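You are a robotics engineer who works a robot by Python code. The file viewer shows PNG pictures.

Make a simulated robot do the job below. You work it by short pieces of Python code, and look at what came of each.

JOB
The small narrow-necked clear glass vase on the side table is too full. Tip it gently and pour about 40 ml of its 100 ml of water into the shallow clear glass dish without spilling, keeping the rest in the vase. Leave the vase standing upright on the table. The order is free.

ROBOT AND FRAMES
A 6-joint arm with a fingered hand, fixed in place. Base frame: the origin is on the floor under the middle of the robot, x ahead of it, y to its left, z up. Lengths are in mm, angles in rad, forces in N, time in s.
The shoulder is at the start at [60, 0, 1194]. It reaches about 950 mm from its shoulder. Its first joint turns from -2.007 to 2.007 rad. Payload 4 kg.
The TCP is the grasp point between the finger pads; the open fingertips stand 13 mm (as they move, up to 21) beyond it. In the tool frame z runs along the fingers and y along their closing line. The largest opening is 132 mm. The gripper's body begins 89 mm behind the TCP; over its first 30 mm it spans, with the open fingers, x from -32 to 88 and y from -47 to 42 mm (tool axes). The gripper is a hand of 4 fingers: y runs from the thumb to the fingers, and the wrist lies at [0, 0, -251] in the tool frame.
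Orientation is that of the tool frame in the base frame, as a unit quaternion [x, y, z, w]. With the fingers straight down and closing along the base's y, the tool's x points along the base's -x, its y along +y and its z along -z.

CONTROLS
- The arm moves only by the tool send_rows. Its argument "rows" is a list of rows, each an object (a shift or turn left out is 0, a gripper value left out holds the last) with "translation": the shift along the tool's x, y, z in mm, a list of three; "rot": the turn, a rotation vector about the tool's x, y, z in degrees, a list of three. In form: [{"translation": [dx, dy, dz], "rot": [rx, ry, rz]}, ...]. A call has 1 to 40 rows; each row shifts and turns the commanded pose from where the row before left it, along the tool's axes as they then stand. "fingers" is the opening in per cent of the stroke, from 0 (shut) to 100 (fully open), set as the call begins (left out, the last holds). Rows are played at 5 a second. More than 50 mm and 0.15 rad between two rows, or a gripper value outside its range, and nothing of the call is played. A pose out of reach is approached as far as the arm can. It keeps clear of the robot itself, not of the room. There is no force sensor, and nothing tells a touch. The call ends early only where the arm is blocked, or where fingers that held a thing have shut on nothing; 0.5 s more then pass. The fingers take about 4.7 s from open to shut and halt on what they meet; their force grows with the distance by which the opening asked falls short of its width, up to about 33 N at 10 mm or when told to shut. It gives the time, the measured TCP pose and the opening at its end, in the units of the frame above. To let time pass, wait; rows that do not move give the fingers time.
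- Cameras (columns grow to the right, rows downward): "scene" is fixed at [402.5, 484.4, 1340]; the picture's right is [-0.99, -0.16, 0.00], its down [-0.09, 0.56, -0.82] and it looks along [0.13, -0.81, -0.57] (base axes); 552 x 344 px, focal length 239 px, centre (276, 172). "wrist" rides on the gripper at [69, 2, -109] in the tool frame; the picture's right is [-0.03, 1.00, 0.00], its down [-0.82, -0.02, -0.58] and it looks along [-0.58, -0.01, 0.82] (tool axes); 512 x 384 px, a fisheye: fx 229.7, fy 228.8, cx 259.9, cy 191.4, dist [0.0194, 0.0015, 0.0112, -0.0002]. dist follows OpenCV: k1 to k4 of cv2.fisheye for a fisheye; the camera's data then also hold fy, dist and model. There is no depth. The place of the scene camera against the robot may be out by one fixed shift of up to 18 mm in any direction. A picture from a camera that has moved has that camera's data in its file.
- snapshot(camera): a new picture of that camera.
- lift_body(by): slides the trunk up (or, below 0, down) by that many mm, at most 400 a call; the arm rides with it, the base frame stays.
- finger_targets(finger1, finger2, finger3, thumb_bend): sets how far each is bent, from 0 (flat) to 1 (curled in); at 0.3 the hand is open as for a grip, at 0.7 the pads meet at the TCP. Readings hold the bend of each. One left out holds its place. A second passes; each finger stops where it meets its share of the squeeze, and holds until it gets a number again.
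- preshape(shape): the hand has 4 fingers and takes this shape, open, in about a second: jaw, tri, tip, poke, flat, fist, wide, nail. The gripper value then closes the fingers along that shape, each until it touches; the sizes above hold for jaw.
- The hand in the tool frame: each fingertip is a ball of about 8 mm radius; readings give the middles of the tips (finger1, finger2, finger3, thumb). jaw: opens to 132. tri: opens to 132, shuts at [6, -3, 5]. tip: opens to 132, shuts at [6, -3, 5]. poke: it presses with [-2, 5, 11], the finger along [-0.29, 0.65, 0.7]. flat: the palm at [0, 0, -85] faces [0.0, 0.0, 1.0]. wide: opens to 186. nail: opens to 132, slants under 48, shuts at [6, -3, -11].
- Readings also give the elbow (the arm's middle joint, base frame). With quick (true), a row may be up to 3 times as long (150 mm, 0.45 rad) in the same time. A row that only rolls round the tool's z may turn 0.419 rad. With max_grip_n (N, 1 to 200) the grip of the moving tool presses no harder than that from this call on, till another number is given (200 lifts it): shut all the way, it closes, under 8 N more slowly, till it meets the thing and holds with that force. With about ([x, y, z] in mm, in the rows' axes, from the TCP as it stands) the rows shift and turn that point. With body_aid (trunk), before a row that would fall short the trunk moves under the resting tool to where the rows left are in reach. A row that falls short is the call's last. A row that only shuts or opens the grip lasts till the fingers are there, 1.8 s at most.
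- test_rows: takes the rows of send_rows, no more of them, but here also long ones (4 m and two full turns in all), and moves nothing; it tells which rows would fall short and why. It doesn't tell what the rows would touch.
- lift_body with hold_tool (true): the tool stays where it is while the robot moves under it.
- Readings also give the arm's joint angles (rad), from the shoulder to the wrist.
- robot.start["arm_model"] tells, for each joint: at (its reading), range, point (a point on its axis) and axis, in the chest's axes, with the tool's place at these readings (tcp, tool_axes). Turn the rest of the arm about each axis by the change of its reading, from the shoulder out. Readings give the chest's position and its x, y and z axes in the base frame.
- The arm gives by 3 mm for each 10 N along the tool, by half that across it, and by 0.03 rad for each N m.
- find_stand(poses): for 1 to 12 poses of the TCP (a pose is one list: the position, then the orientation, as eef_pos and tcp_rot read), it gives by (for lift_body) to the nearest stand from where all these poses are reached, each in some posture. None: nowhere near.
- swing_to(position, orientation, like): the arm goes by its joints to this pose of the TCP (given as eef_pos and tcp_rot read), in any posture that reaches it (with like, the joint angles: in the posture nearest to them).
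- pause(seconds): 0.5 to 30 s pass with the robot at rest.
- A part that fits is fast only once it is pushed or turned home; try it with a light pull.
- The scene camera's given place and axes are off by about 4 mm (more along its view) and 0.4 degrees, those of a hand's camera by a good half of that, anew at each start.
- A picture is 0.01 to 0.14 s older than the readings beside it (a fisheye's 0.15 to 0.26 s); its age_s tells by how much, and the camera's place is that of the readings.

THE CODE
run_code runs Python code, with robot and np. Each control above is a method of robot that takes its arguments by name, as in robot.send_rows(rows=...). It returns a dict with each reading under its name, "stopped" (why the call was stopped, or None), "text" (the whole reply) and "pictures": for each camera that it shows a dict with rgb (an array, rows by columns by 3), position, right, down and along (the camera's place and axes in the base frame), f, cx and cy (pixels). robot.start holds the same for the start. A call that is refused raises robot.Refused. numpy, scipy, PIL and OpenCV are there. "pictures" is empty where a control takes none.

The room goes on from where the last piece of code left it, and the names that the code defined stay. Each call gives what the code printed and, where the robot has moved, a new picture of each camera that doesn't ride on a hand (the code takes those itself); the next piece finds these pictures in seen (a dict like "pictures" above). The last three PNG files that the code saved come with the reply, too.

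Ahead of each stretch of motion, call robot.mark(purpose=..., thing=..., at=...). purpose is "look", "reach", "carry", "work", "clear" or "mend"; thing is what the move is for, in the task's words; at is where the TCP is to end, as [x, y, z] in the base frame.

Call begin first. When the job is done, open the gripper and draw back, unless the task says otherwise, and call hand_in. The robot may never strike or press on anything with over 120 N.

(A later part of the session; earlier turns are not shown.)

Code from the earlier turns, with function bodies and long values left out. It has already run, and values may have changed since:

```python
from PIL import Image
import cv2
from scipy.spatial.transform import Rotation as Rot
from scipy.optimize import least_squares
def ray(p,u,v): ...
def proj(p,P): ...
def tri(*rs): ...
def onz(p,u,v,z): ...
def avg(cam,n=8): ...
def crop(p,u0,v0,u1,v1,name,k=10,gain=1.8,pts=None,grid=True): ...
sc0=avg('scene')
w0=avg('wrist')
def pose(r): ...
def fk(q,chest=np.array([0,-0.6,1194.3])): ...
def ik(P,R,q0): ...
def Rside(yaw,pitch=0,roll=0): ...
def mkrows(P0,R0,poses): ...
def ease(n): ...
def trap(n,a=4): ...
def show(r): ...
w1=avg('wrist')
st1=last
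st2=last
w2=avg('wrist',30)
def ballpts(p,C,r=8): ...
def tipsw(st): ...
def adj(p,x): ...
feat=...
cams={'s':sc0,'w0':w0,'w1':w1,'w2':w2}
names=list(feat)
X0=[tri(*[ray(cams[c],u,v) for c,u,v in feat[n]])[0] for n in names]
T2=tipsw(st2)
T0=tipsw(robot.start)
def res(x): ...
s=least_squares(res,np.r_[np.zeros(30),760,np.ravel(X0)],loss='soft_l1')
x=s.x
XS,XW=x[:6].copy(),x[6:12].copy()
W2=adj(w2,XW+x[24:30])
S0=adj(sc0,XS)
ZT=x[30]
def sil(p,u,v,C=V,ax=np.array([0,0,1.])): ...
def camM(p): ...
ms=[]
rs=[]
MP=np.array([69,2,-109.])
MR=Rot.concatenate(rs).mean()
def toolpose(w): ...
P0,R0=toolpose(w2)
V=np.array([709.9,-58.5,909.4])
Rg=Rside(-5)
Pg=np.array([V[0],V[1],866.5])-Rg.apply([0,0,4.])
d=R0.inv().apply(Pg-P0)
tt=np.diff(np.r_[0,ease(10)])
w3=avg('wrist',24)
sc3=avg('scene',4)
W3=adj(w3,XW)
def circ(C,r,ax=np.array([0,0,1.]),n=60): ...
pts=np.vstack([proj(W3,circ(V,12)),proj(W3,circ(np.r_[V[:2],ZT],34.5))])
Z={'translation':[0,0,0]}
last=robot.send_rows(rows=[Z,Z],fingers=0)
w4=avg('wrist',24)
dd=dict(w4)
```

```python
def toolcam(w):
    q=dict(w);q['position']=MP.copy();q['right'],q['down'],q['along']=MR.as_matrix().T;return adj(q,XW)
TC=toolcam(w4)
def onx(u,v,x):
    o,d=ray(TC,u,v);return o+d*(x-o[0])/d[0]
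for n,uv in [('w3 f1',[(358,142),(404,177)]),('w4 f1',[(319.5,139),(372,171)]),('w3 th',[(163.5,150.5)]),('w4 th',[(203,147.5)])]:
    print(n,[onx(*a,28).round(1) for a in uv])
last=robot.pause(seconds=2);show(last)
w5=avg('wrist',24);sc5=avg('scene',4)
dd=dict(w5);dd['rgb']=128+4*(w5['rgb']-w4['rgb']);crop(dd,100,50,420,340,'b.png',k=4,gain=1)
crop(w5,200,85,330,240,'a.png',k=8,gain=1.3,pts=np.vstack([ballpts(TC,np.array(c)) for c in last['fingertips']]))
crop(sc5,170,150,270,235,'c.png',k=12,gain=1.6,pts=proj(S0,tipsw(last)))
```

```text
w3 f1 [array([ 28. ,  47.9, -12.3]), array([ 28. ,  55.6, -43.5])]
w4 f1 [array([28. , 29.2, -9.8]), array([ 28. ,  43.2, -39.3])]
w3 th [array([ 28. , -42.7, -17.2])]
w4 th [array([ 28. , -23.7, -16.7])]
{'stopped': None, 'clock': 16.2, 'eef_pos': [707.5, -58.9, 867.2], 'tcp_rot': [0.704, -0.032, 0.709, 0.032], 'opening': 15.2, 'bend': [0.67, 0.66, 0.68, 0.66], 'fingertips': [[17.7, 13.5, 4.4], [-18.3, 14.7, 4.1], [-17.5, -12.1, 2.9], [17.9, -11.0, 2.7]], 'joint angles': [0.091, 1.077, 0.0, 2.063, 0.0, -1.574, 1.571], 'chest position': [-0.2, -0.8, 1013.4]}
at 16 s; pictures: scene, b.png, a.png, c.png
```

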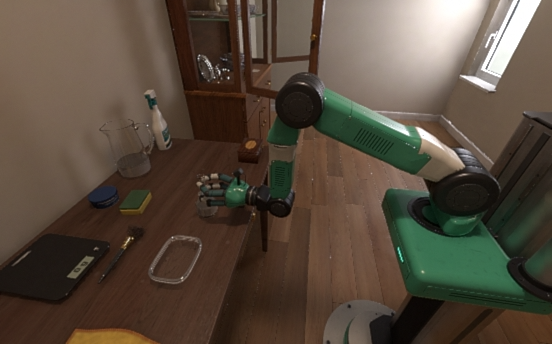

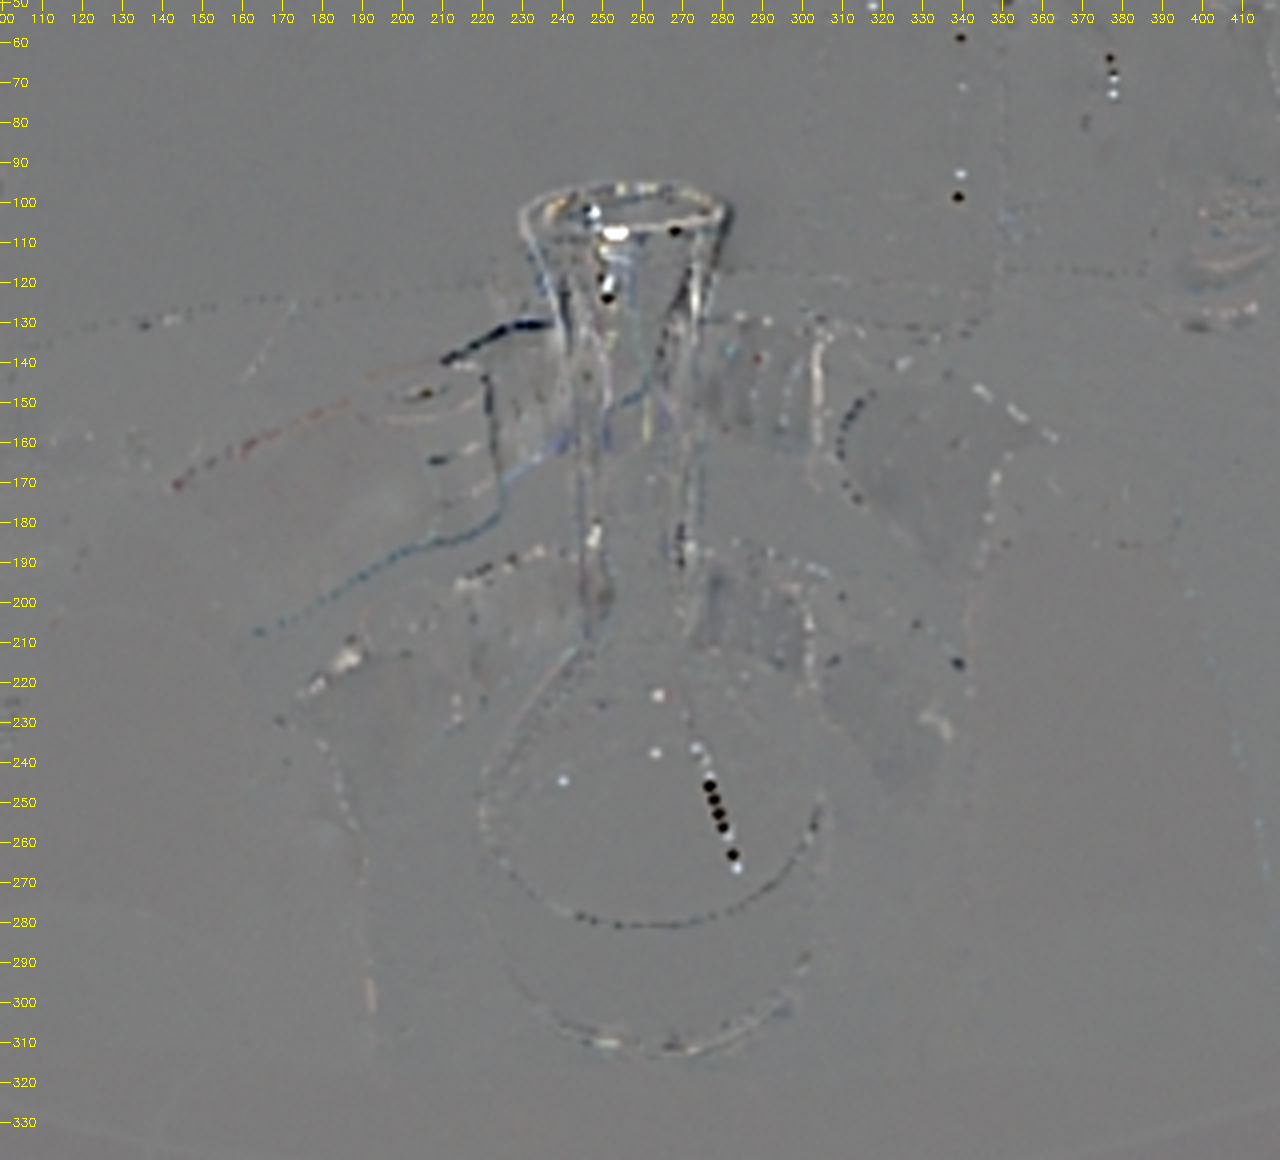

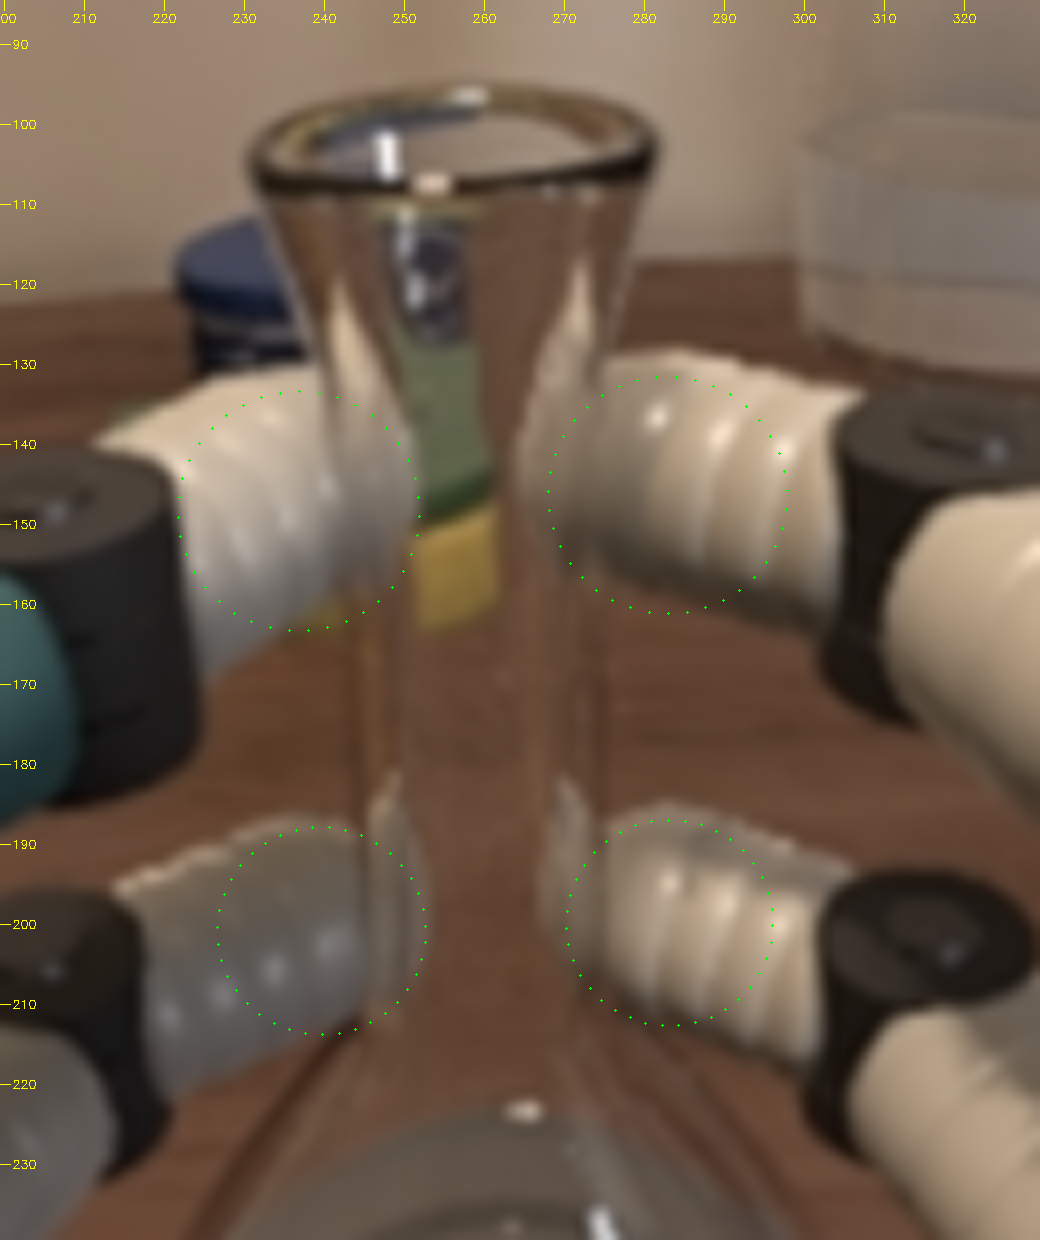

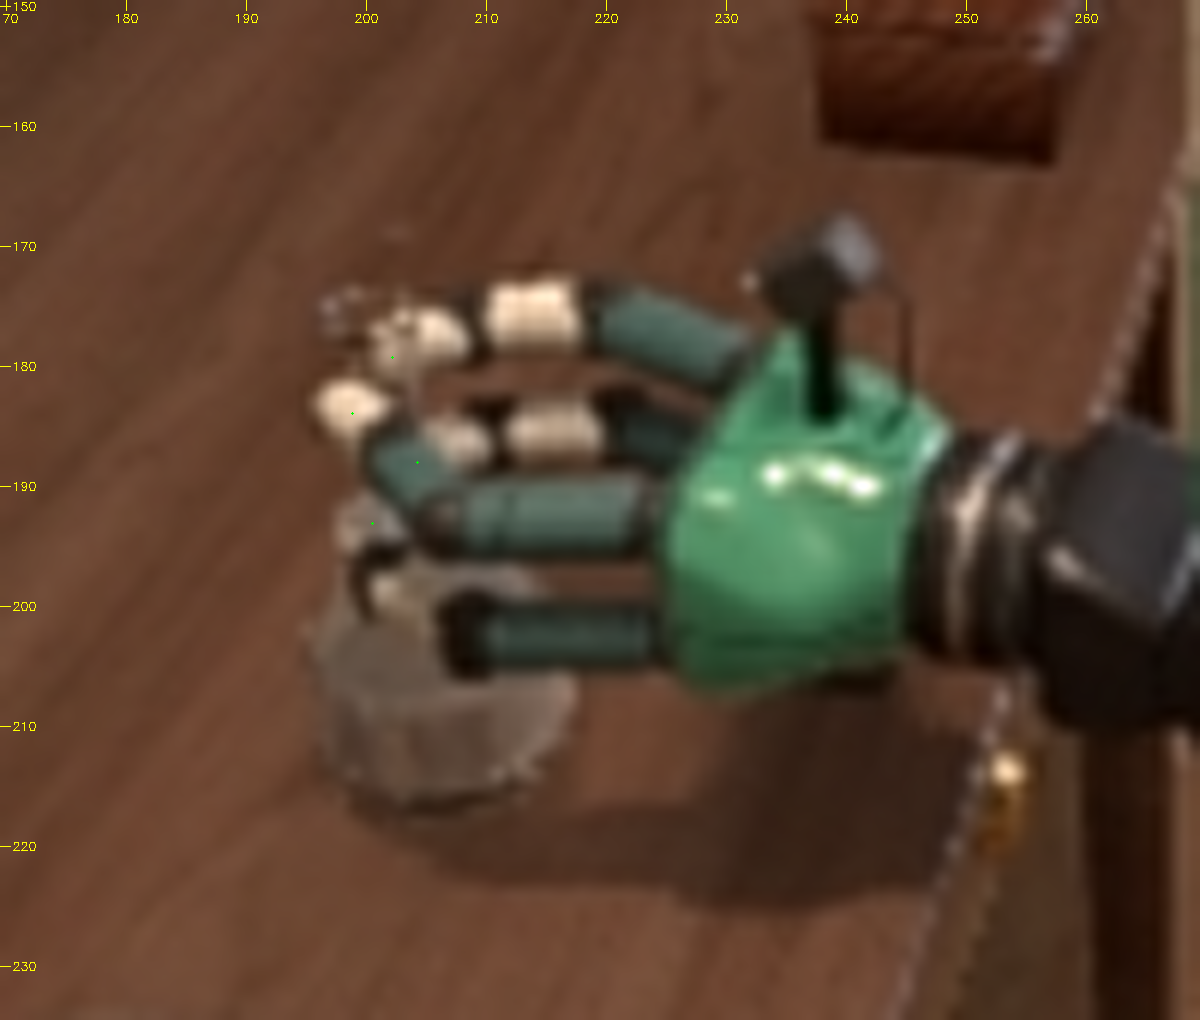

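```python
def multi(ps,box,name,k,gain,ptss=None):
    ims=[]
    for i,p in enumerate(ps):
        crop(p,*box,'/tmp/t.bmp',k=k,gain=gain,pts=None if ptss is None else ptss[i]);ims.append(np.array(Image.open('/tmp/t.bmp')))
    Image.fromarray(np.hstack(ims)).save(name)
multi([sc0,sc3,sc5],(186,166,226,226),'a.png',14,2.2)
multi([w3,w5],(208,200,318,325),'b.png',8,2.0)
multi([w3,w5],(222,85,292,150),'c.png',12,1.4)
```

```text
at 16 s; pictures: a.png, b.png, c.png
```

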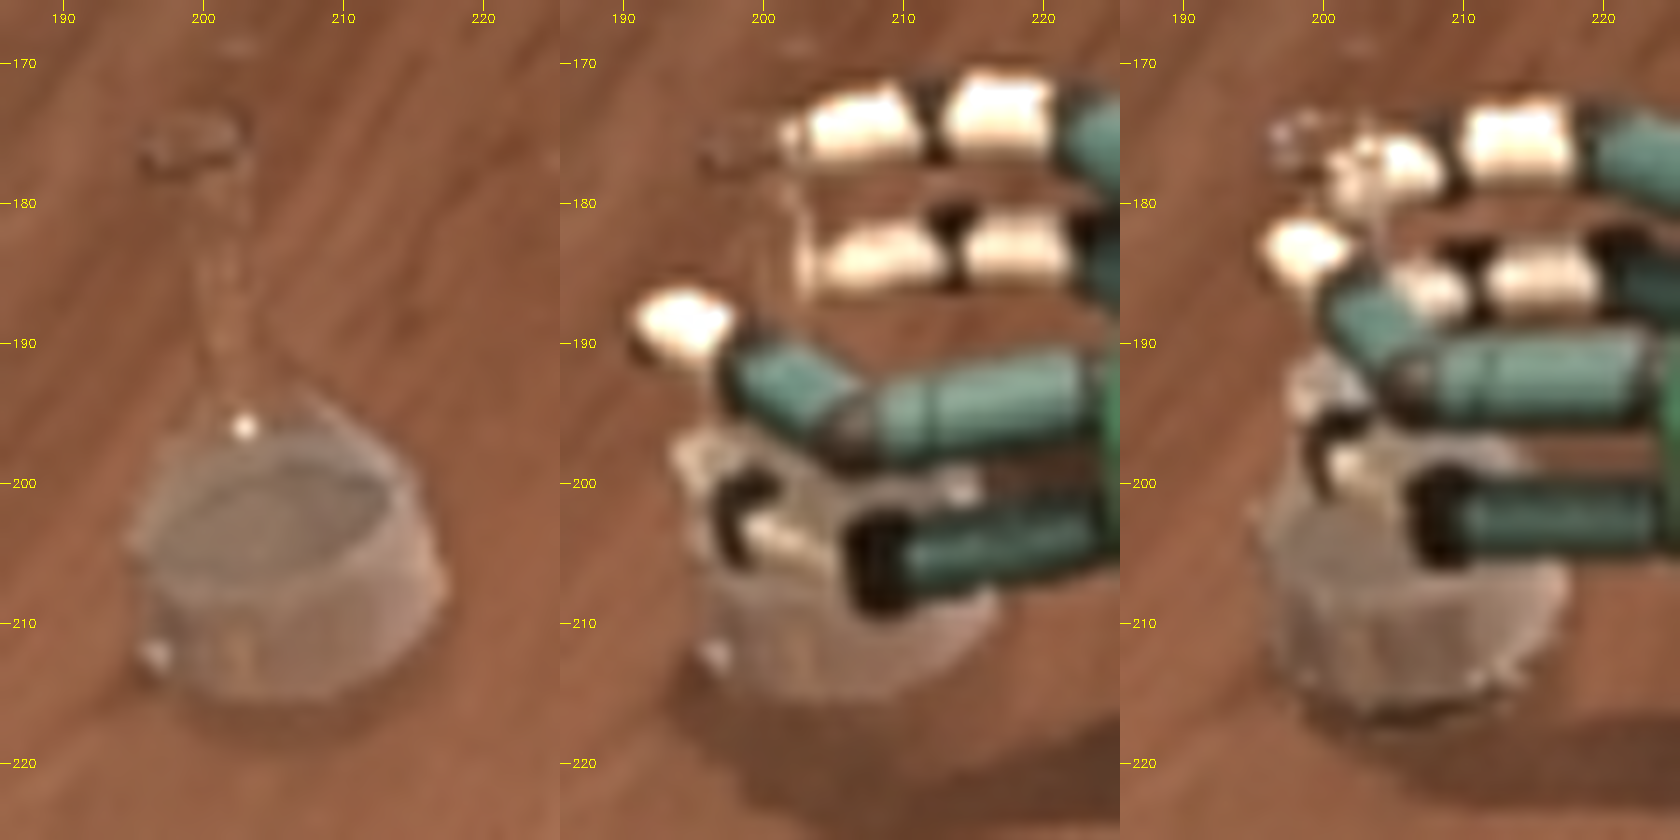

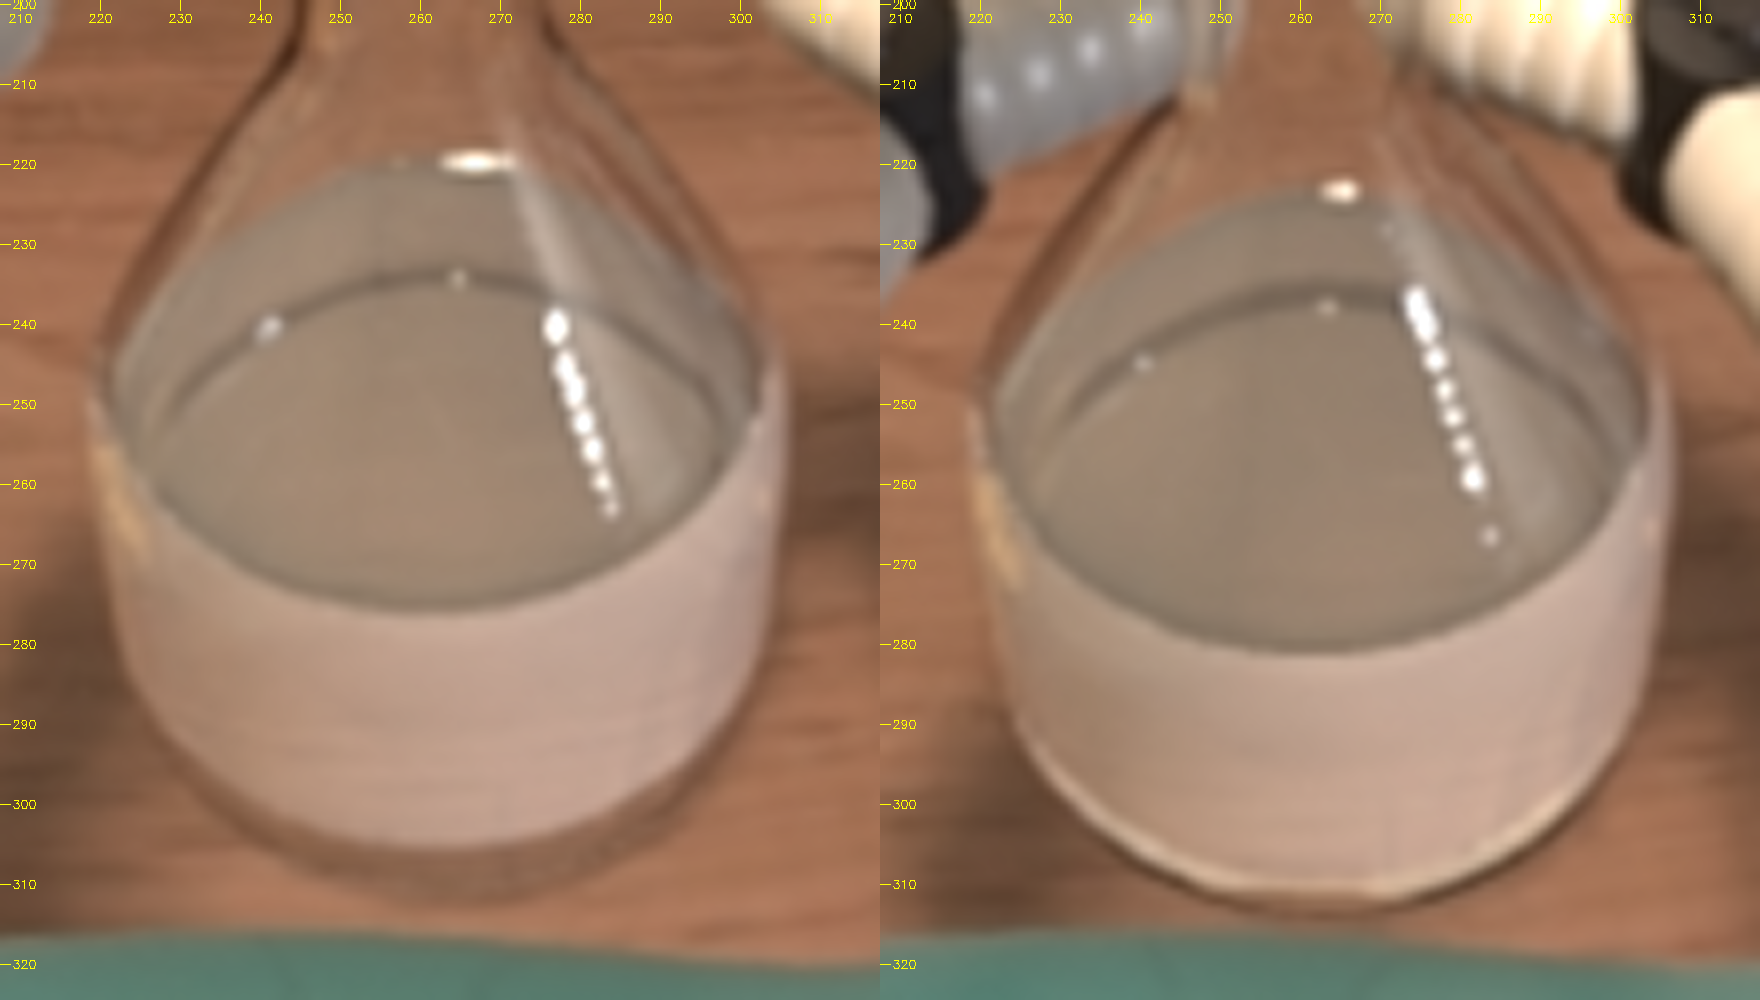

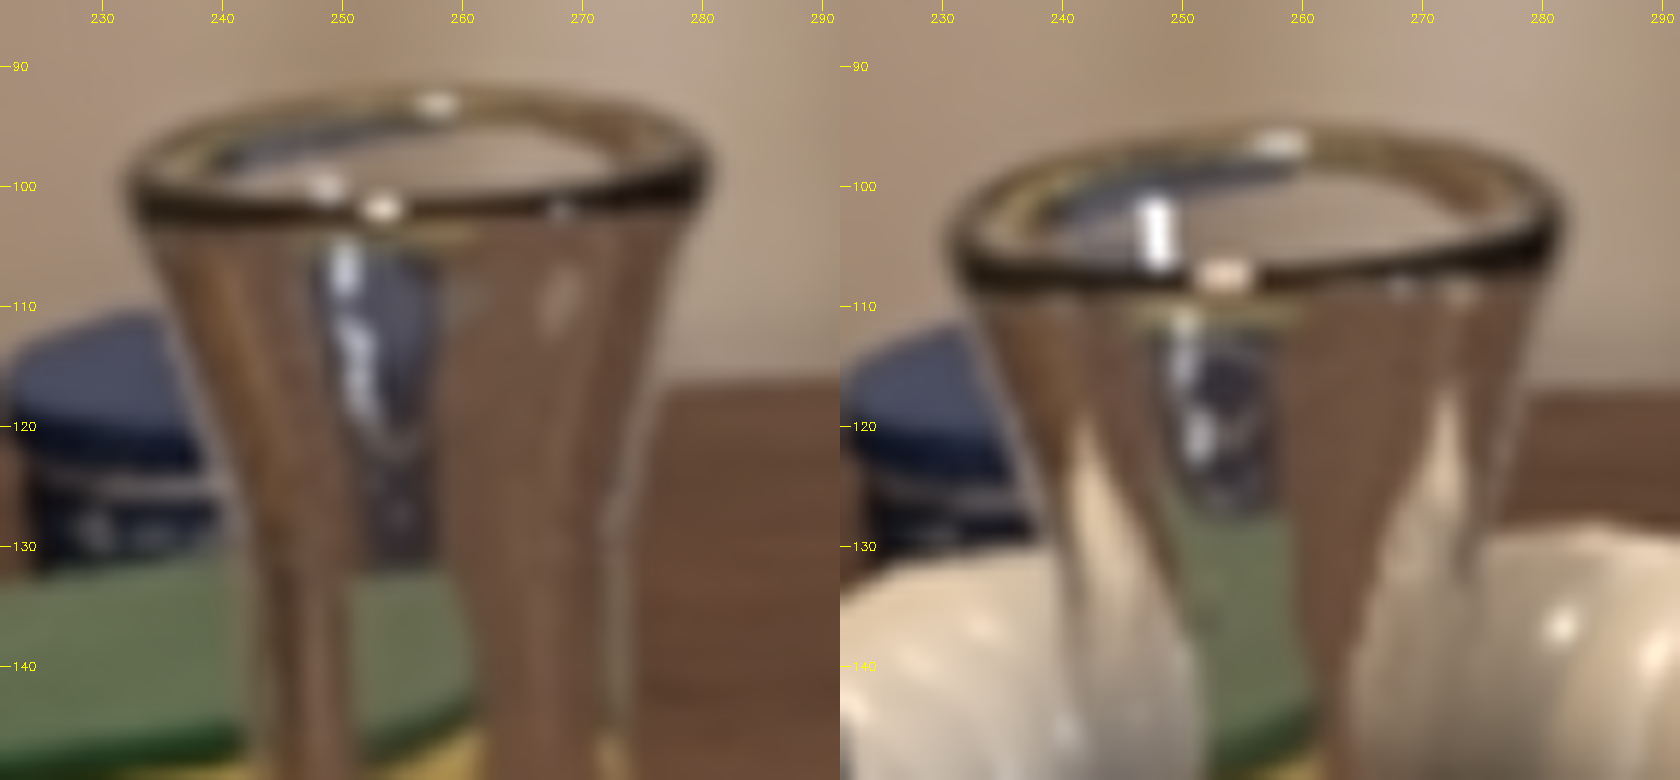

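```python
from scipy.ndimage import map_coordinates, gaussian_filter
def rays(p,uv):
    return np.array([ray(p,u,v)[1] for u,v in uv])
def band(p,s1=.8,s2=5):
    g=np.log(p['rgb'].mean(2)+3);return gaussian_filter(g,s1)-gaussian_filter(g,s2)
def samp(g,uv): return map_coordinates(g,[uv[:,1],uv[:,0]],order=1,mode='nearest')
xs=np.arange(560,1100,1.);ys=np.arange(-400,260,1.)
GX,GY=np.meshgrid(xs,ys,indexing='ij')
def top(p,z):
    uv=proj(p,np.c_[GX.ravel(),GY.ravel(),np.full(GX.size,z)])
    return np.stack([samp(p['rgb'][...,c],uv).reshape(GX.shape) for c in range(3)],-1)
P2,R2=toolpose(w2)
W3n=dict(W2);W3n['rgb']=w3['rgb'];W3n['position']=W2['position']+pose(st2)[1].apply(d)
t2=top(W2,ZT);t3=top(W3n,ZT)
def hp(t):
    g=np.log(t.mean(2)+3);return (gaussian_filter(g,1.2)-gaussian_filter(g,8)).astype(np.float32)
h2,h3=hp(t2),hp(t3)
Image.fromarray(np.clip(128+np.hstack([h2,h3])*2000,0,255).astype(np.uint8)).save('a.png')
ms=[]
for i in range(40,480,20):
    for j in range(50,610,25):
        a=h2[i-16:i+16,j-28:j+28];b=h3[i-26:i+26,j-38:j+38]
        if a.std()>.03 or b[10:-10,10:-10].std()>.03: continue
        c=cv2.matchTemplate(b,a,cv2.TM_CCOEFF_NORMED);k=np.unravel_index(c.argmax(),c.shape)
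        if c.max()>.75 and 0<k[0]<20 and 0<k[1]<20:
            f=lambda a,b,c:.5*(a-c)/(a-2*b+c)
            ms.append((xs[i],ys[j],k[0]-10+f(*c[k[0]-1:k[0]+2,k[1]]),k[1]-10+f(*c[k[0],k[1]-1:k[1]+2]),c.max()))
print(np.array(ms).round(2))
multi([w2,w3],(200,20,420,170),'b.png',4,1.4)
```

```text
[[ 8.80e+02 -1.50e+02  1.53e+00 -2.80e-01  7.80e-01]
 [ 9.00e+02 -1.50e+02  8.00e-01 -7.60e-01  7.50e-01]]
at 16 s; pictures: a.png, b.png
```

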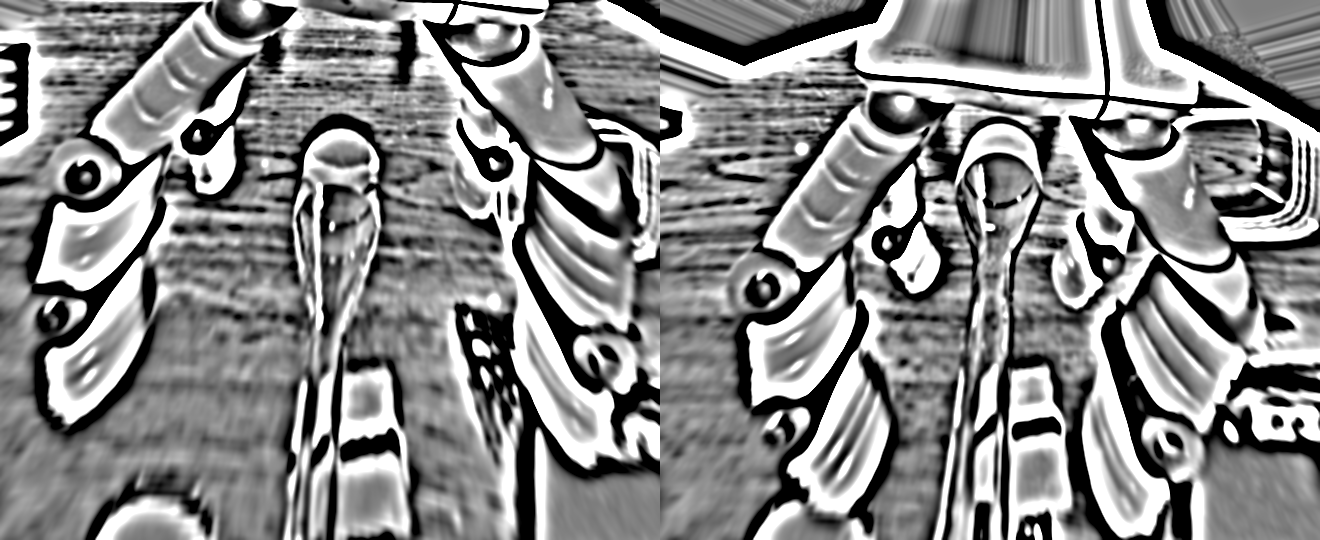

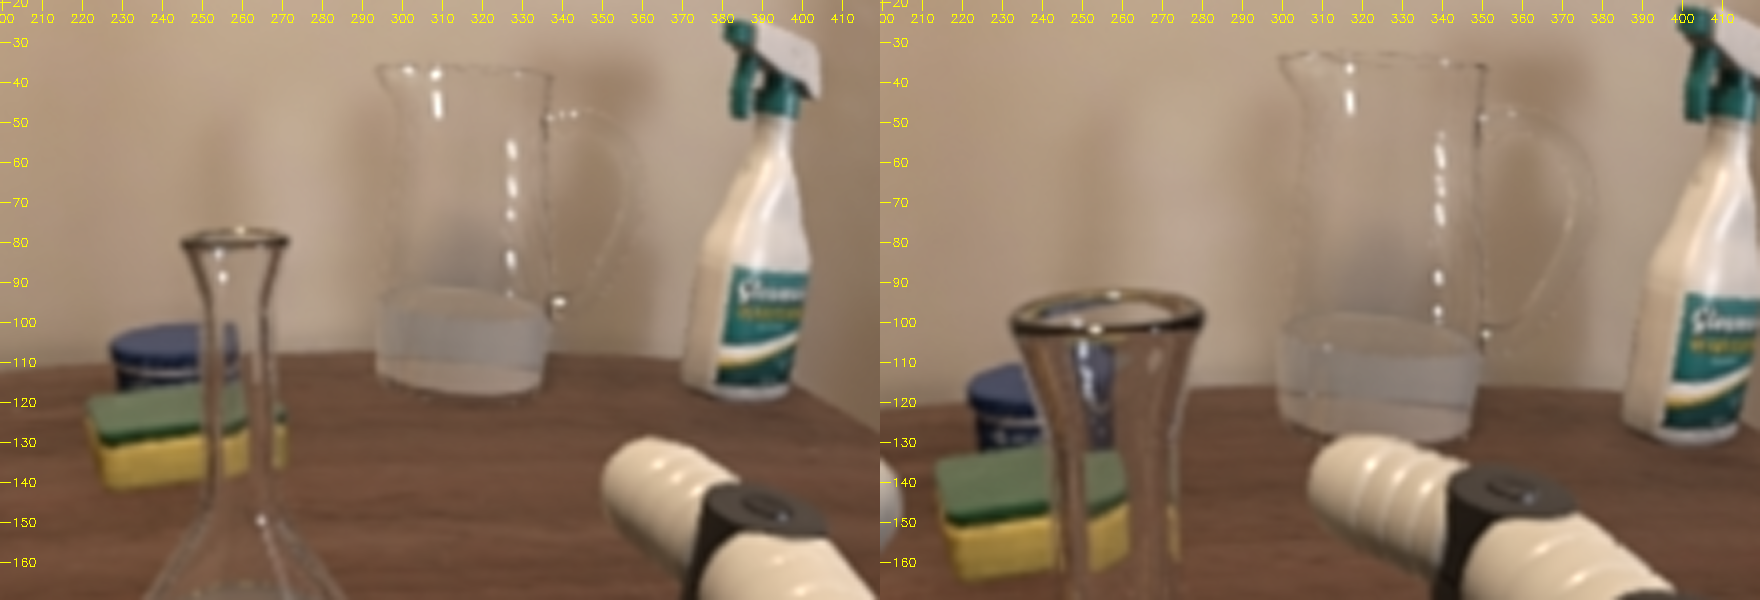

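```python
def ext(p,C,r,ax=np.array([0,0,1.])):
    uv=proj(p,circ(np.array(C),r,ax,360));return np.array([uv[:,0].min(),uv[:,0].max(),uv[:,1].min(),uv[:,1].max()])
def f(x):
    cx,cy,zm,rm,zw,rw,ro,zb,rb=x
    r=[(ext(W2,[cx,cy,zm],rm)-[244.7,271.7,77.2,80.9])*[1,1,1,1],(ext(W3n,[cx,cy,zm],rm)-[232.2,280.8,93,102.5]),
       (ext(W2,[cx,cy,zw],rw)-[233.2,288.8,165,193.5])*[.3,.3,.3,1],(ext(W3n,[cx,cy,zw],rw)-[221.5,303,219.3,276.4])*[.3,.3,.3,1],
       (ext(W2,[cx,cy,zw],ro)-[230.8,291.2,0,0])[:2],(ext(W3n,[cx,cy,zw],ro)-[218.8,305.8,0,0])[:2],
       (ext(W2,[cx,cy,zb],rb)-[231.3,291.3,0,222.5])[[0,1,3]],(ext(W3n,[cx,cy,zb],rb)-[222.3,302.7,0,305.7])[[0,1,3]]]
    return np.concatenate(r)
s=least_squares(f,[710,-58,909,12,805,30,32,765,34]);print(s.x.round(2),s.fun.round(1))
def w2t(p,X): return TC['position']+camM(TC).apply(camM(p).inv().apply(np.array(X)-p['position']))
for z in (s.x[2],884,848,s.x[4],ZT): print(z,w2t(W3n,[s.x[0],s.x[1],z]).round(1))
V=np.array(s.x[:3])
for uv in [(233,102),(280,101),(236,110),(277.3,110),(239.5,122),(275,122),(241.5,130),(274,130),(242,145),(274,145),(243.5,165),(274.2,165),(244.5,190),(274.8,190),(244.5,202),(276,202),(240,211),(281,209),(233,220),(289.5,220),(226,230),(297,230),(221,240),(303,240),(218.8,250),(305.9,250),(220.3,265),(305,265),(222.3,280),(302.7,280)]: print(uv,sil(W3n,*uv,C=V))
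```

```text
[713.4  -58.88 910.05  12.09 804.27  29.88  32.81 769.94  34.83] [-0.2 -0.1 -0.5 -0.8  0.4  0.2  0.1  0.6  0.1 -0.1 -0.1  0.3  0.1 -0.5
 -0.7 -0.   0.1 -0.1 -0.7 -0.5  0.8  0.   0.1 -0.3  0.4 -0.1]
910.0515105084521 [43.8  0.3  7.8]
884 [17.7  0.3  7.7]
848 [-18.3   0.4   7.5]
804.2749596270259 [-62.    0.5   7.2]
760.7130948381451 [-105.5    0.5    7. ]
(233, 102) (-12.0, 908.6)
(280, 101) (11.6, 908.3)
(236, 110) (-10.8, 904.2)
(277.3, 110) (10.2, 903.4)
(239.5, 122) (-9.4, 897.5)
(275, 122) (9.1, 896.9)
(241.5, 130) (-8.6, 893.0)
(274, 130) (8.5, 892.4)
(242, 145) (-8.9, 884.2)
(274, 145) (8.6, 883.6)
(243.5, 165) (-8.9, 871.7)
(274.2, 165) (8.7, 871.1)
(244.5, 190) (-9.4, 854.3)
(274.8, 190) (9.2, 853.6)
(244.5, 202) (-10.0, 845.1)
(276, 202) (10.1, 844.3)
(240, 211) (-13.4, 838.3)
(281, 209) (13.4, 838.8)
(233, 220) (-18.7, 831.8)
(289.5, 220) (19.4, 830.4)
(226, 230) (-24.5, 824.7)
(297, 230) (25.1, 822.7)
(221, 240) (-29.2, 817.0)
(303, 240) (30.2, 814.7)
(218.8, 250) (-32.2, 808.0)
(305.9, 250) (33.4, 805.5)
(220.3, 265) (-33.8, 790.9)
(305, 265) (34.8, 787.9)
(222.3, 280) (-35.4, 770.6)
(302.7, 280) (35.4, 766.5)
at 16 s; pictures: none, as the robot has not moved
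```

```python
robot.mark(purpose='carry',thing='small narrow-necked glass vase',at=[707,-58.5,882])
tt=np.diff(np.r_[0,ease(4)])
last=robot.send_rows(rows=[{'translation':[float(15*t),0,0]} for t in tt]);show(last)
w6=avg('wrist',24);sc6=avg('scene',4);st6=last
multi([w5,w6],(190,85,330,325),'a.png',5,1.6)
dd=dict(w5);dd['rgb']=128+3*(w6['rgb']-w5['rgb']);crop(dd,100,50,420,340,'b.png',k=4,gain=1)
crop(w6,0,0,512,384,'c.png',k=3,gain=1.5,grid=False)
```

```text
{'stopped': None, 'clock': 17.3, 'eef_pos': [707.5, -58.3, 882.1], 'tcp_rot': [0.705, -0.033, 0.708, 0.031], 'opening': 14.9, 'bend': [0.68, 0.67, 0.69, 0.66], 'fingertips': [[17.7, 13.5, 4.4], [-18.3, 14.7, 4.1], [-17.5, -12.1, 2.9], [17.9, -11.0, 2.7]], 'joint angles': [0.091, 1.038, 0.0, 2.082, -0.002, -1.553, 1.573], 'chest position': [0.2, -0.8, 1013.4]}
at 17 s; pictures: scene, a.png, b.png, c.png
```

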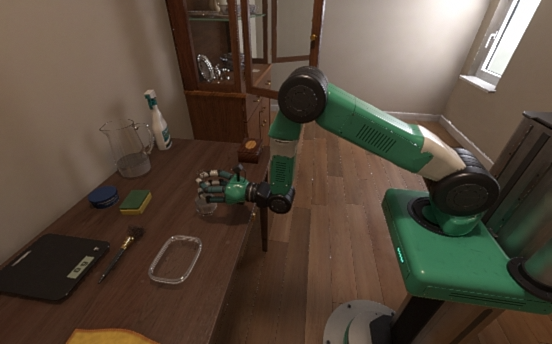

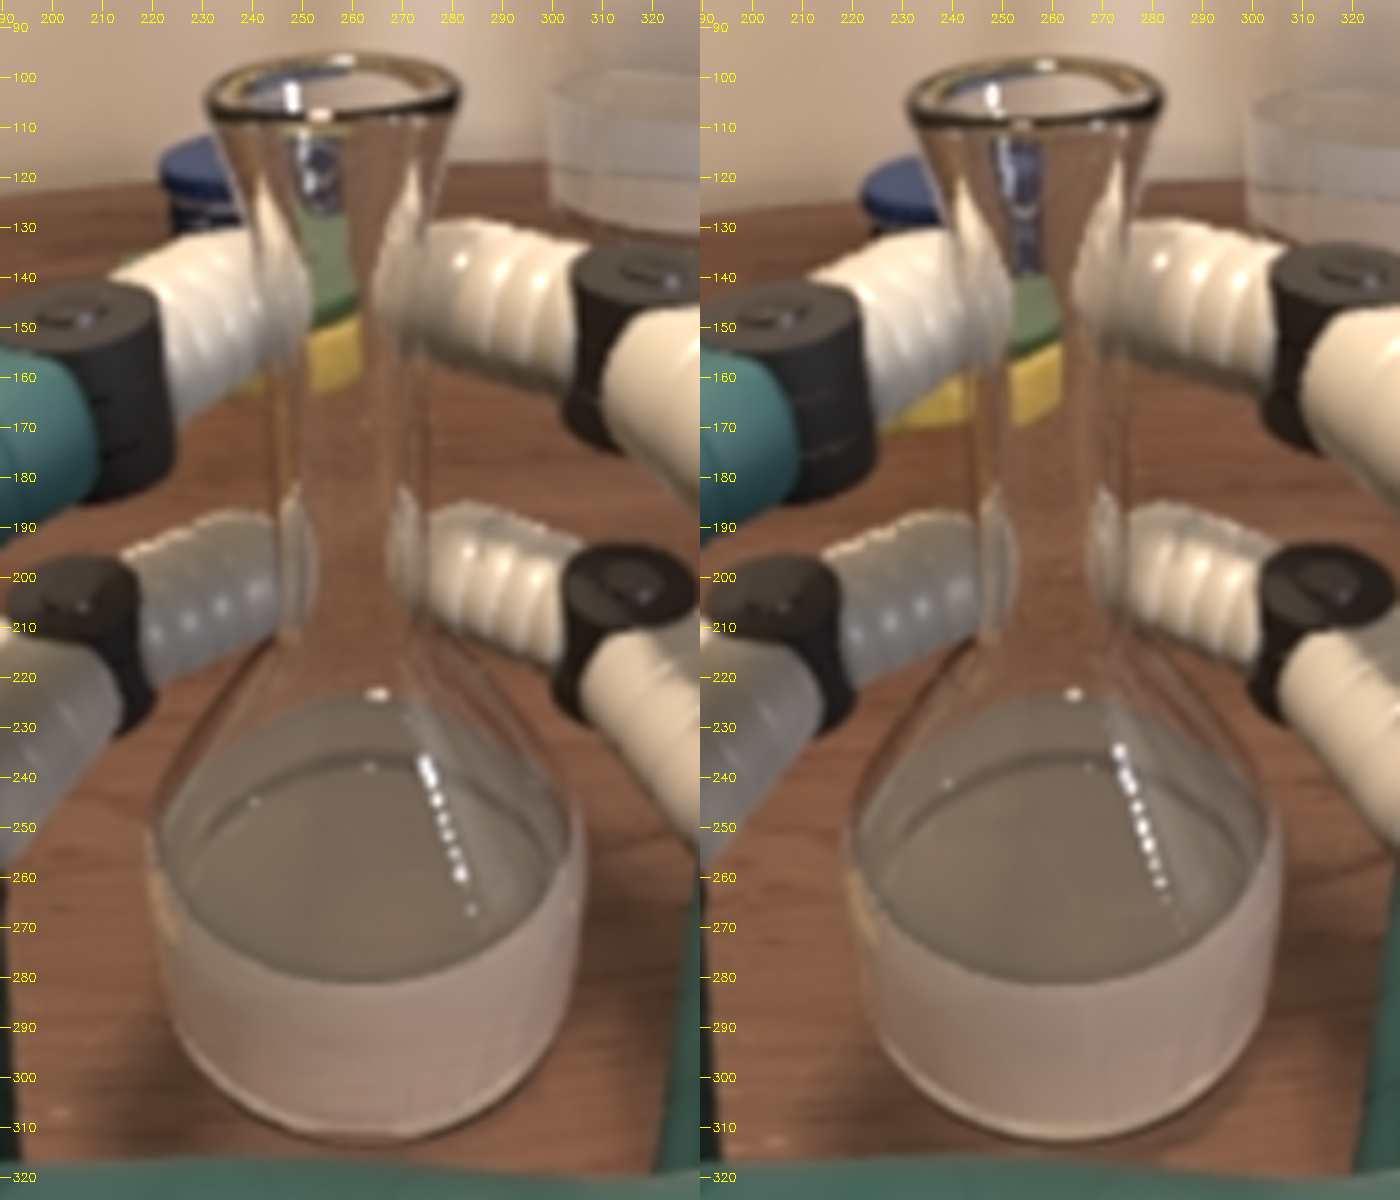

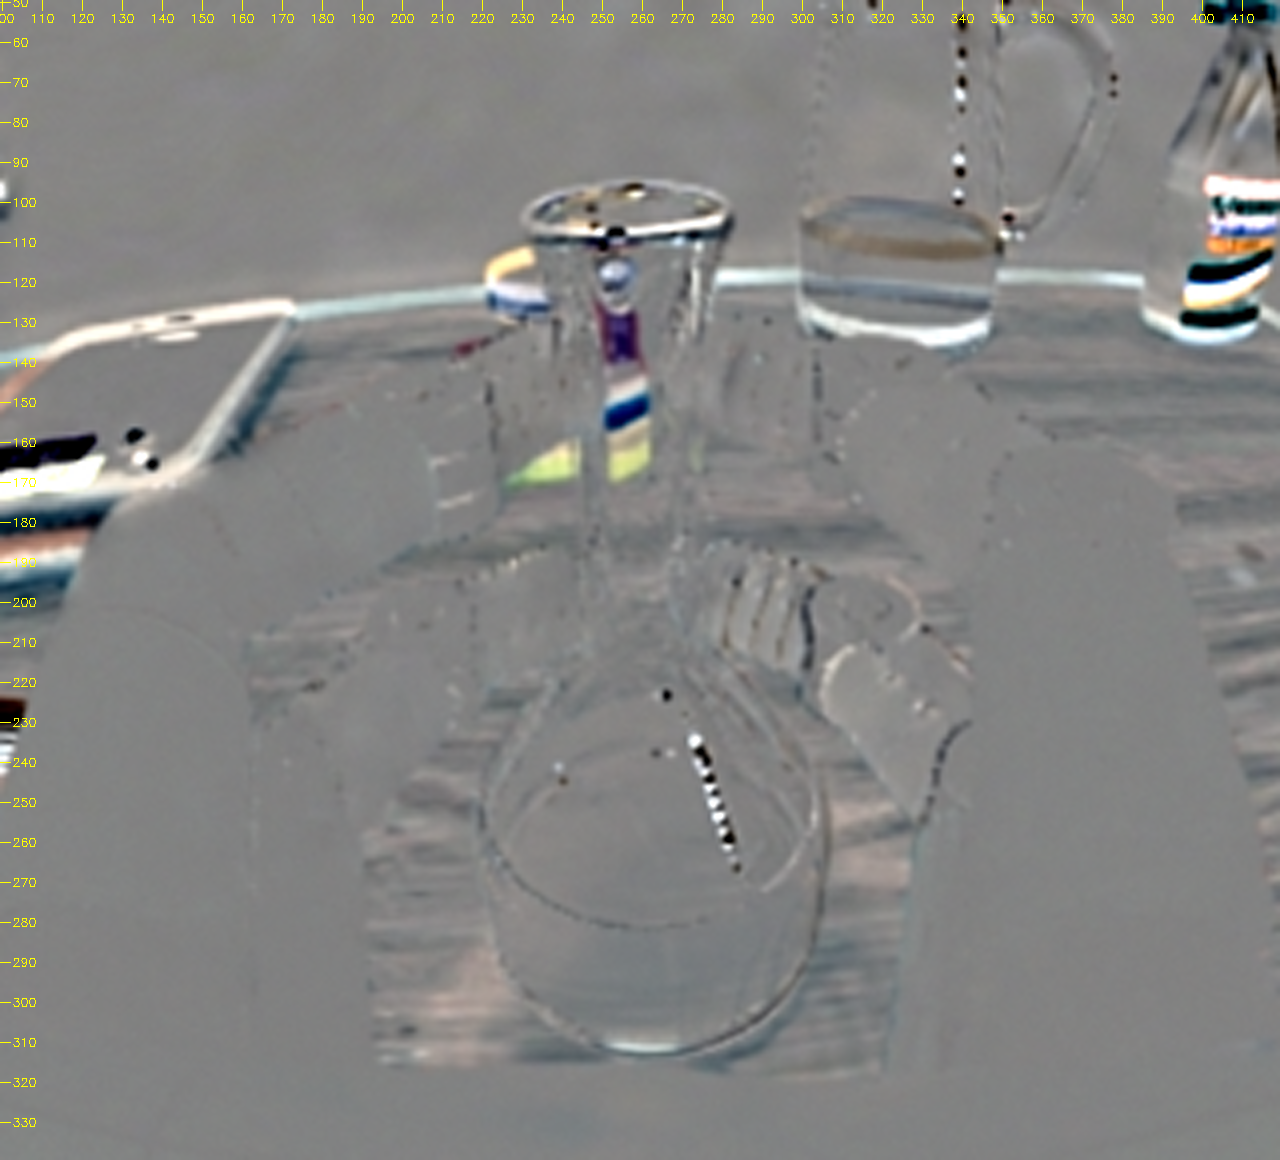

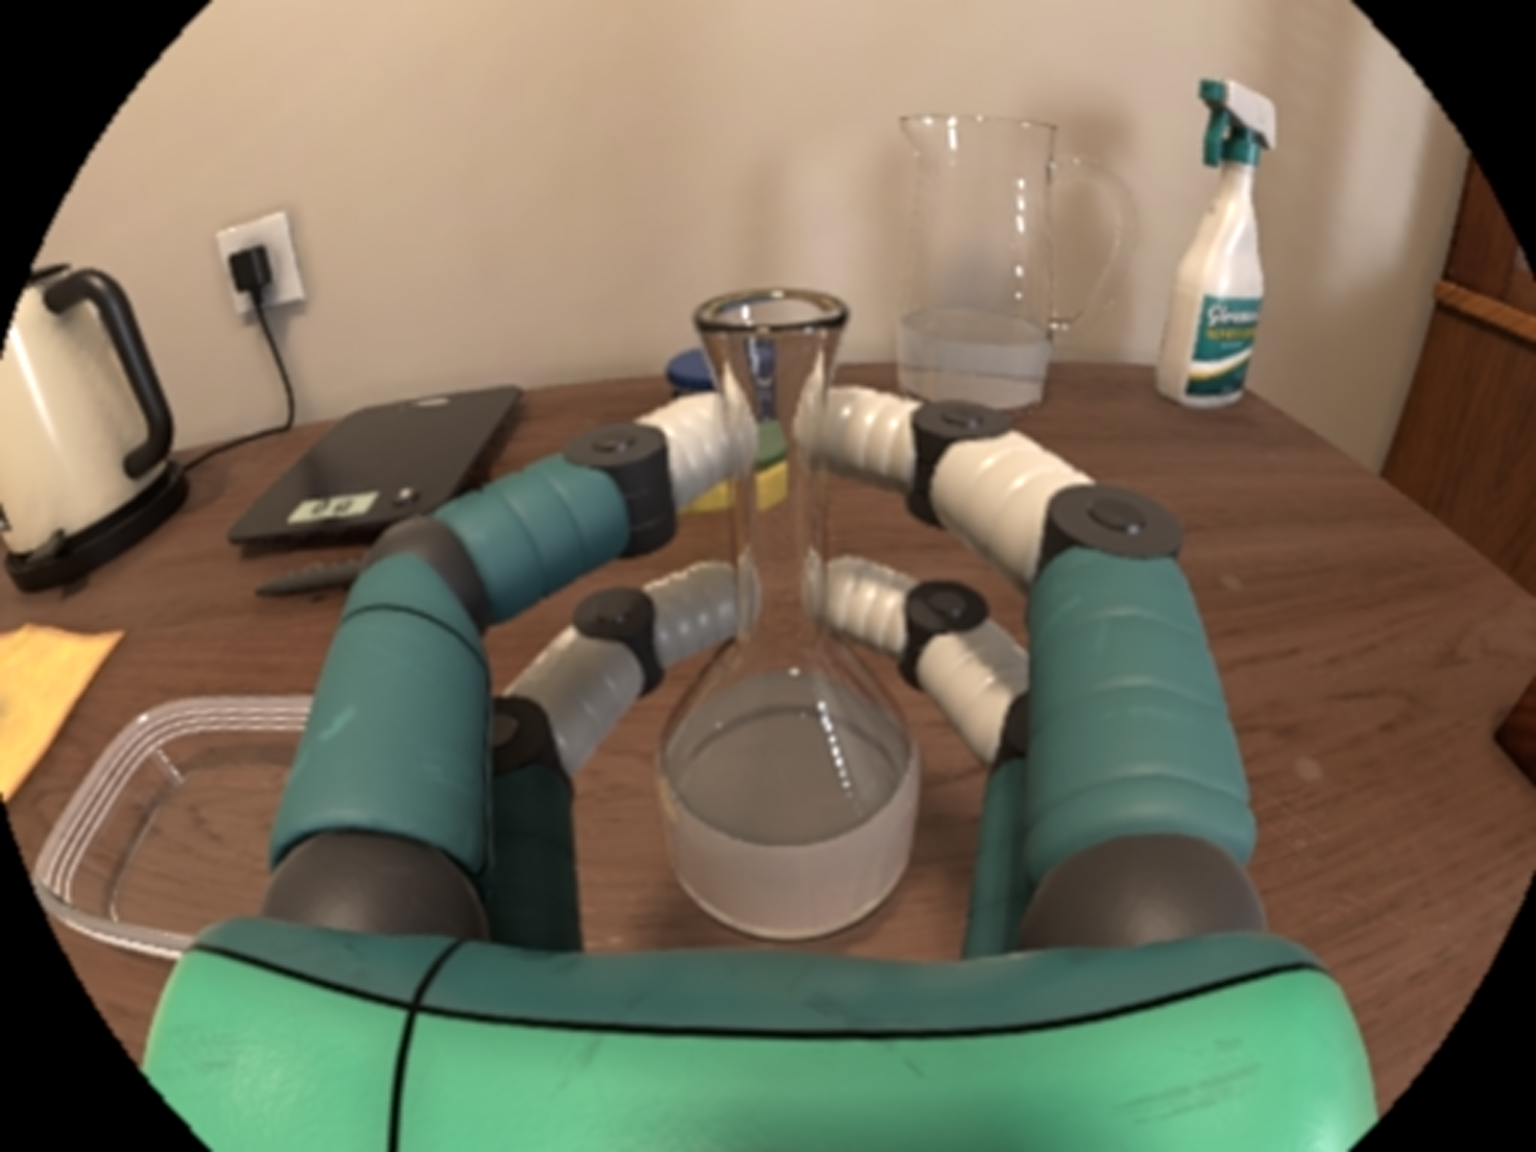

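```python
W6=adj(w6,XW)
ps={'s':[(178,234.3),(186,235.3),(196,237),(200,240),(201.7,245),(200.8,251),(196,261),(190,273),(186,278.5),(180,282.5),(174,284),(165,283),(155,281),(150,278),(147.4,273),(149,267),(156,256),(163,245.5),(169,238)],
'w':[(u/3-.5,v/3-.5) for u,v in[(300,696),(230,695),(175,700),(140,713),(105,752),(70,808),(40,865),(36,892),(60,918),(110,945),(170,958)]]}
def sd(x,Pp):
    c,s_=np.cos(x[3]),np.sin(x[3]);q=(Pp[:,:2]-x[:2])@np.array([[c,-s_],[s_,c]]);q=np.abs(q)-x[4:6]+x[6]
    return np.linalg.norm(np.maximum(q,0),axis=1)+np.minimum(q.max(1),0)-x[6]
def f(x): return np.r_[sd(x,np.array([onz(S0,*a,x[2]) for a in ps['s']])),sd(x,np.array([onz(W6,*a,x[2]) for a in ps['w']]))]
s=least_squares(f,[715,139,790,0,48,70,20]);print(s.x.round(2),s.fun.round(1));DISH=s.x
# inner profile (height over the base, radius)
def mkvol(prof,dh=.25):
    prof=np.array(prof,float);h=np.arange(prof[0,0]+dh/2,prof[-1,0],dh);r=np.interp(h,*prof.T)
    def vol(th,c): # water where h*cos - s*sin < c (s towards the low side)
        th=np.radians(th);a=np.clip((h*np.cos(th)-c)/max(np.sin(th),1e-6)/r,-1,1)
        return (r*r*(np.arccos(a)-a*np.sqrt(1-a*a))).sum()*dh/1000
    def crest(th,lip=False):
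        t=np.radians(th);z=h*np.cos(t)-r*np.sin(t);return z[-1] if lip else z[h>50].max()
    return vol,crest
prof=[(11,32.5),(30,31.7),(44,30.3),(54,27),(63,21.8),(71,15.7),(78,10.5),(84,7.6),(94,6.7),(111,6.2),(132,6),(137,6.8),(143,8.2),(149.3,10)]
vol,crest=mkvol(prof)
print(vol(0,43.6),vol(0,150))
for th in range(76,98):print(th,round(vol(th,crest(th)),1),round(vol(th,crest(th,True)),1))
```

```text
[ 7.0985e+02  1.4405e+02  7.9112e+02 -2.0000e-02  5.4750e+01  7.0460e+01
  3.3670e+01] [ 1.6  0.7  0.1 -2.  -1.4  2.7  3.3  3.3  3.7  3.2  1.9  0.9  0.3 -3.
 -3.6 -3.7 -2.8 -2.7 -0.6  3.3  3.8  2.6  5.4  0.7 -1.3 -3.3 -3.8 -5.8
 -1.4 -2. ]
102.33827982948954 170.41171959839193
76 142.6 141.9
77 136.8 135.5
78 131.0 128.8
79 125.0 121.9
80 118.9 114.9
81 112.7 107.7
82 106.7 100.4
83 100.7 93.1
84 94.6 85.9
85 88.6 78.7
86 82.5 71.6
87 76.5 64.7
88 70.5 57.9
89 64.6 51.3
90 58.8 44.9
91 53.8 38.7
92 50.0 32.7
93 47.0 27.1
94 44.1 21.7
95 41.3 16.7
96 39.1 12.1
97 37.0 8.1
at 17 s; pictures: none, as the robot has not moved
```

```python
CP,CR=np.array([707.3,-58.4,882.1]),Rside(-5)
def go(keys,n,a=3,**kw):
    global CP,CR,last
    from scipy.interpolate import PchipInterpolator
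    K=np.array(keys,float);f=PchipInterpolator(np.linspace(0,1,len(K)),K,axis=0)
    poses=[(k[:3],Rside(k[3],0,-k[4])) for k in f(trap(n,a))]
    last=robot.send_rows(rows=mkrows(CP,CR,poses),**kw);CP,CR=poses[-1];show(last)
K0=[707.3,-58.4,882.1,-5,0];K1=[709,12,884,0,38]
robot.mark(purpose='carry',thing='small narrow-necked glass vase',at=[713,80,857])
go([K0,[708,-23,889,-2.5,19],K1],12)
w7=avg('wrist',24);sc7=avg('scene',4);st7=last
multi([w6,w7],(190,85,330,325),'a.png',5,1.6)
crop(w7,0,0,512,384,'c.png',k=3,gain=1.5,grid=False)
```

```text
{'stopped': None, 'clock': 20.2, 'eef_pos': [708.8, 11.6, 882.5], 'tcp_rot': [0.667, 0.231, 0.669, 0.231], 'opening': 14.8, 'bend': [0.68, 0.67, 0.68, 0.66], 'fingertips': [[17.7, 13.5, 4.4], [-18.0, 14.8, 4.4], [-17.5, -12.1, 2.9], [19.0, -10.9, 2.6]], 'joint angles': [-0.028, 1.035, 0.0, 2.087, 0.026, -1.553, 0.906], 'chest position': [0.2, -0.8, 1013.4]}
at 20 s; pictures: scene, a.png, c.png
```

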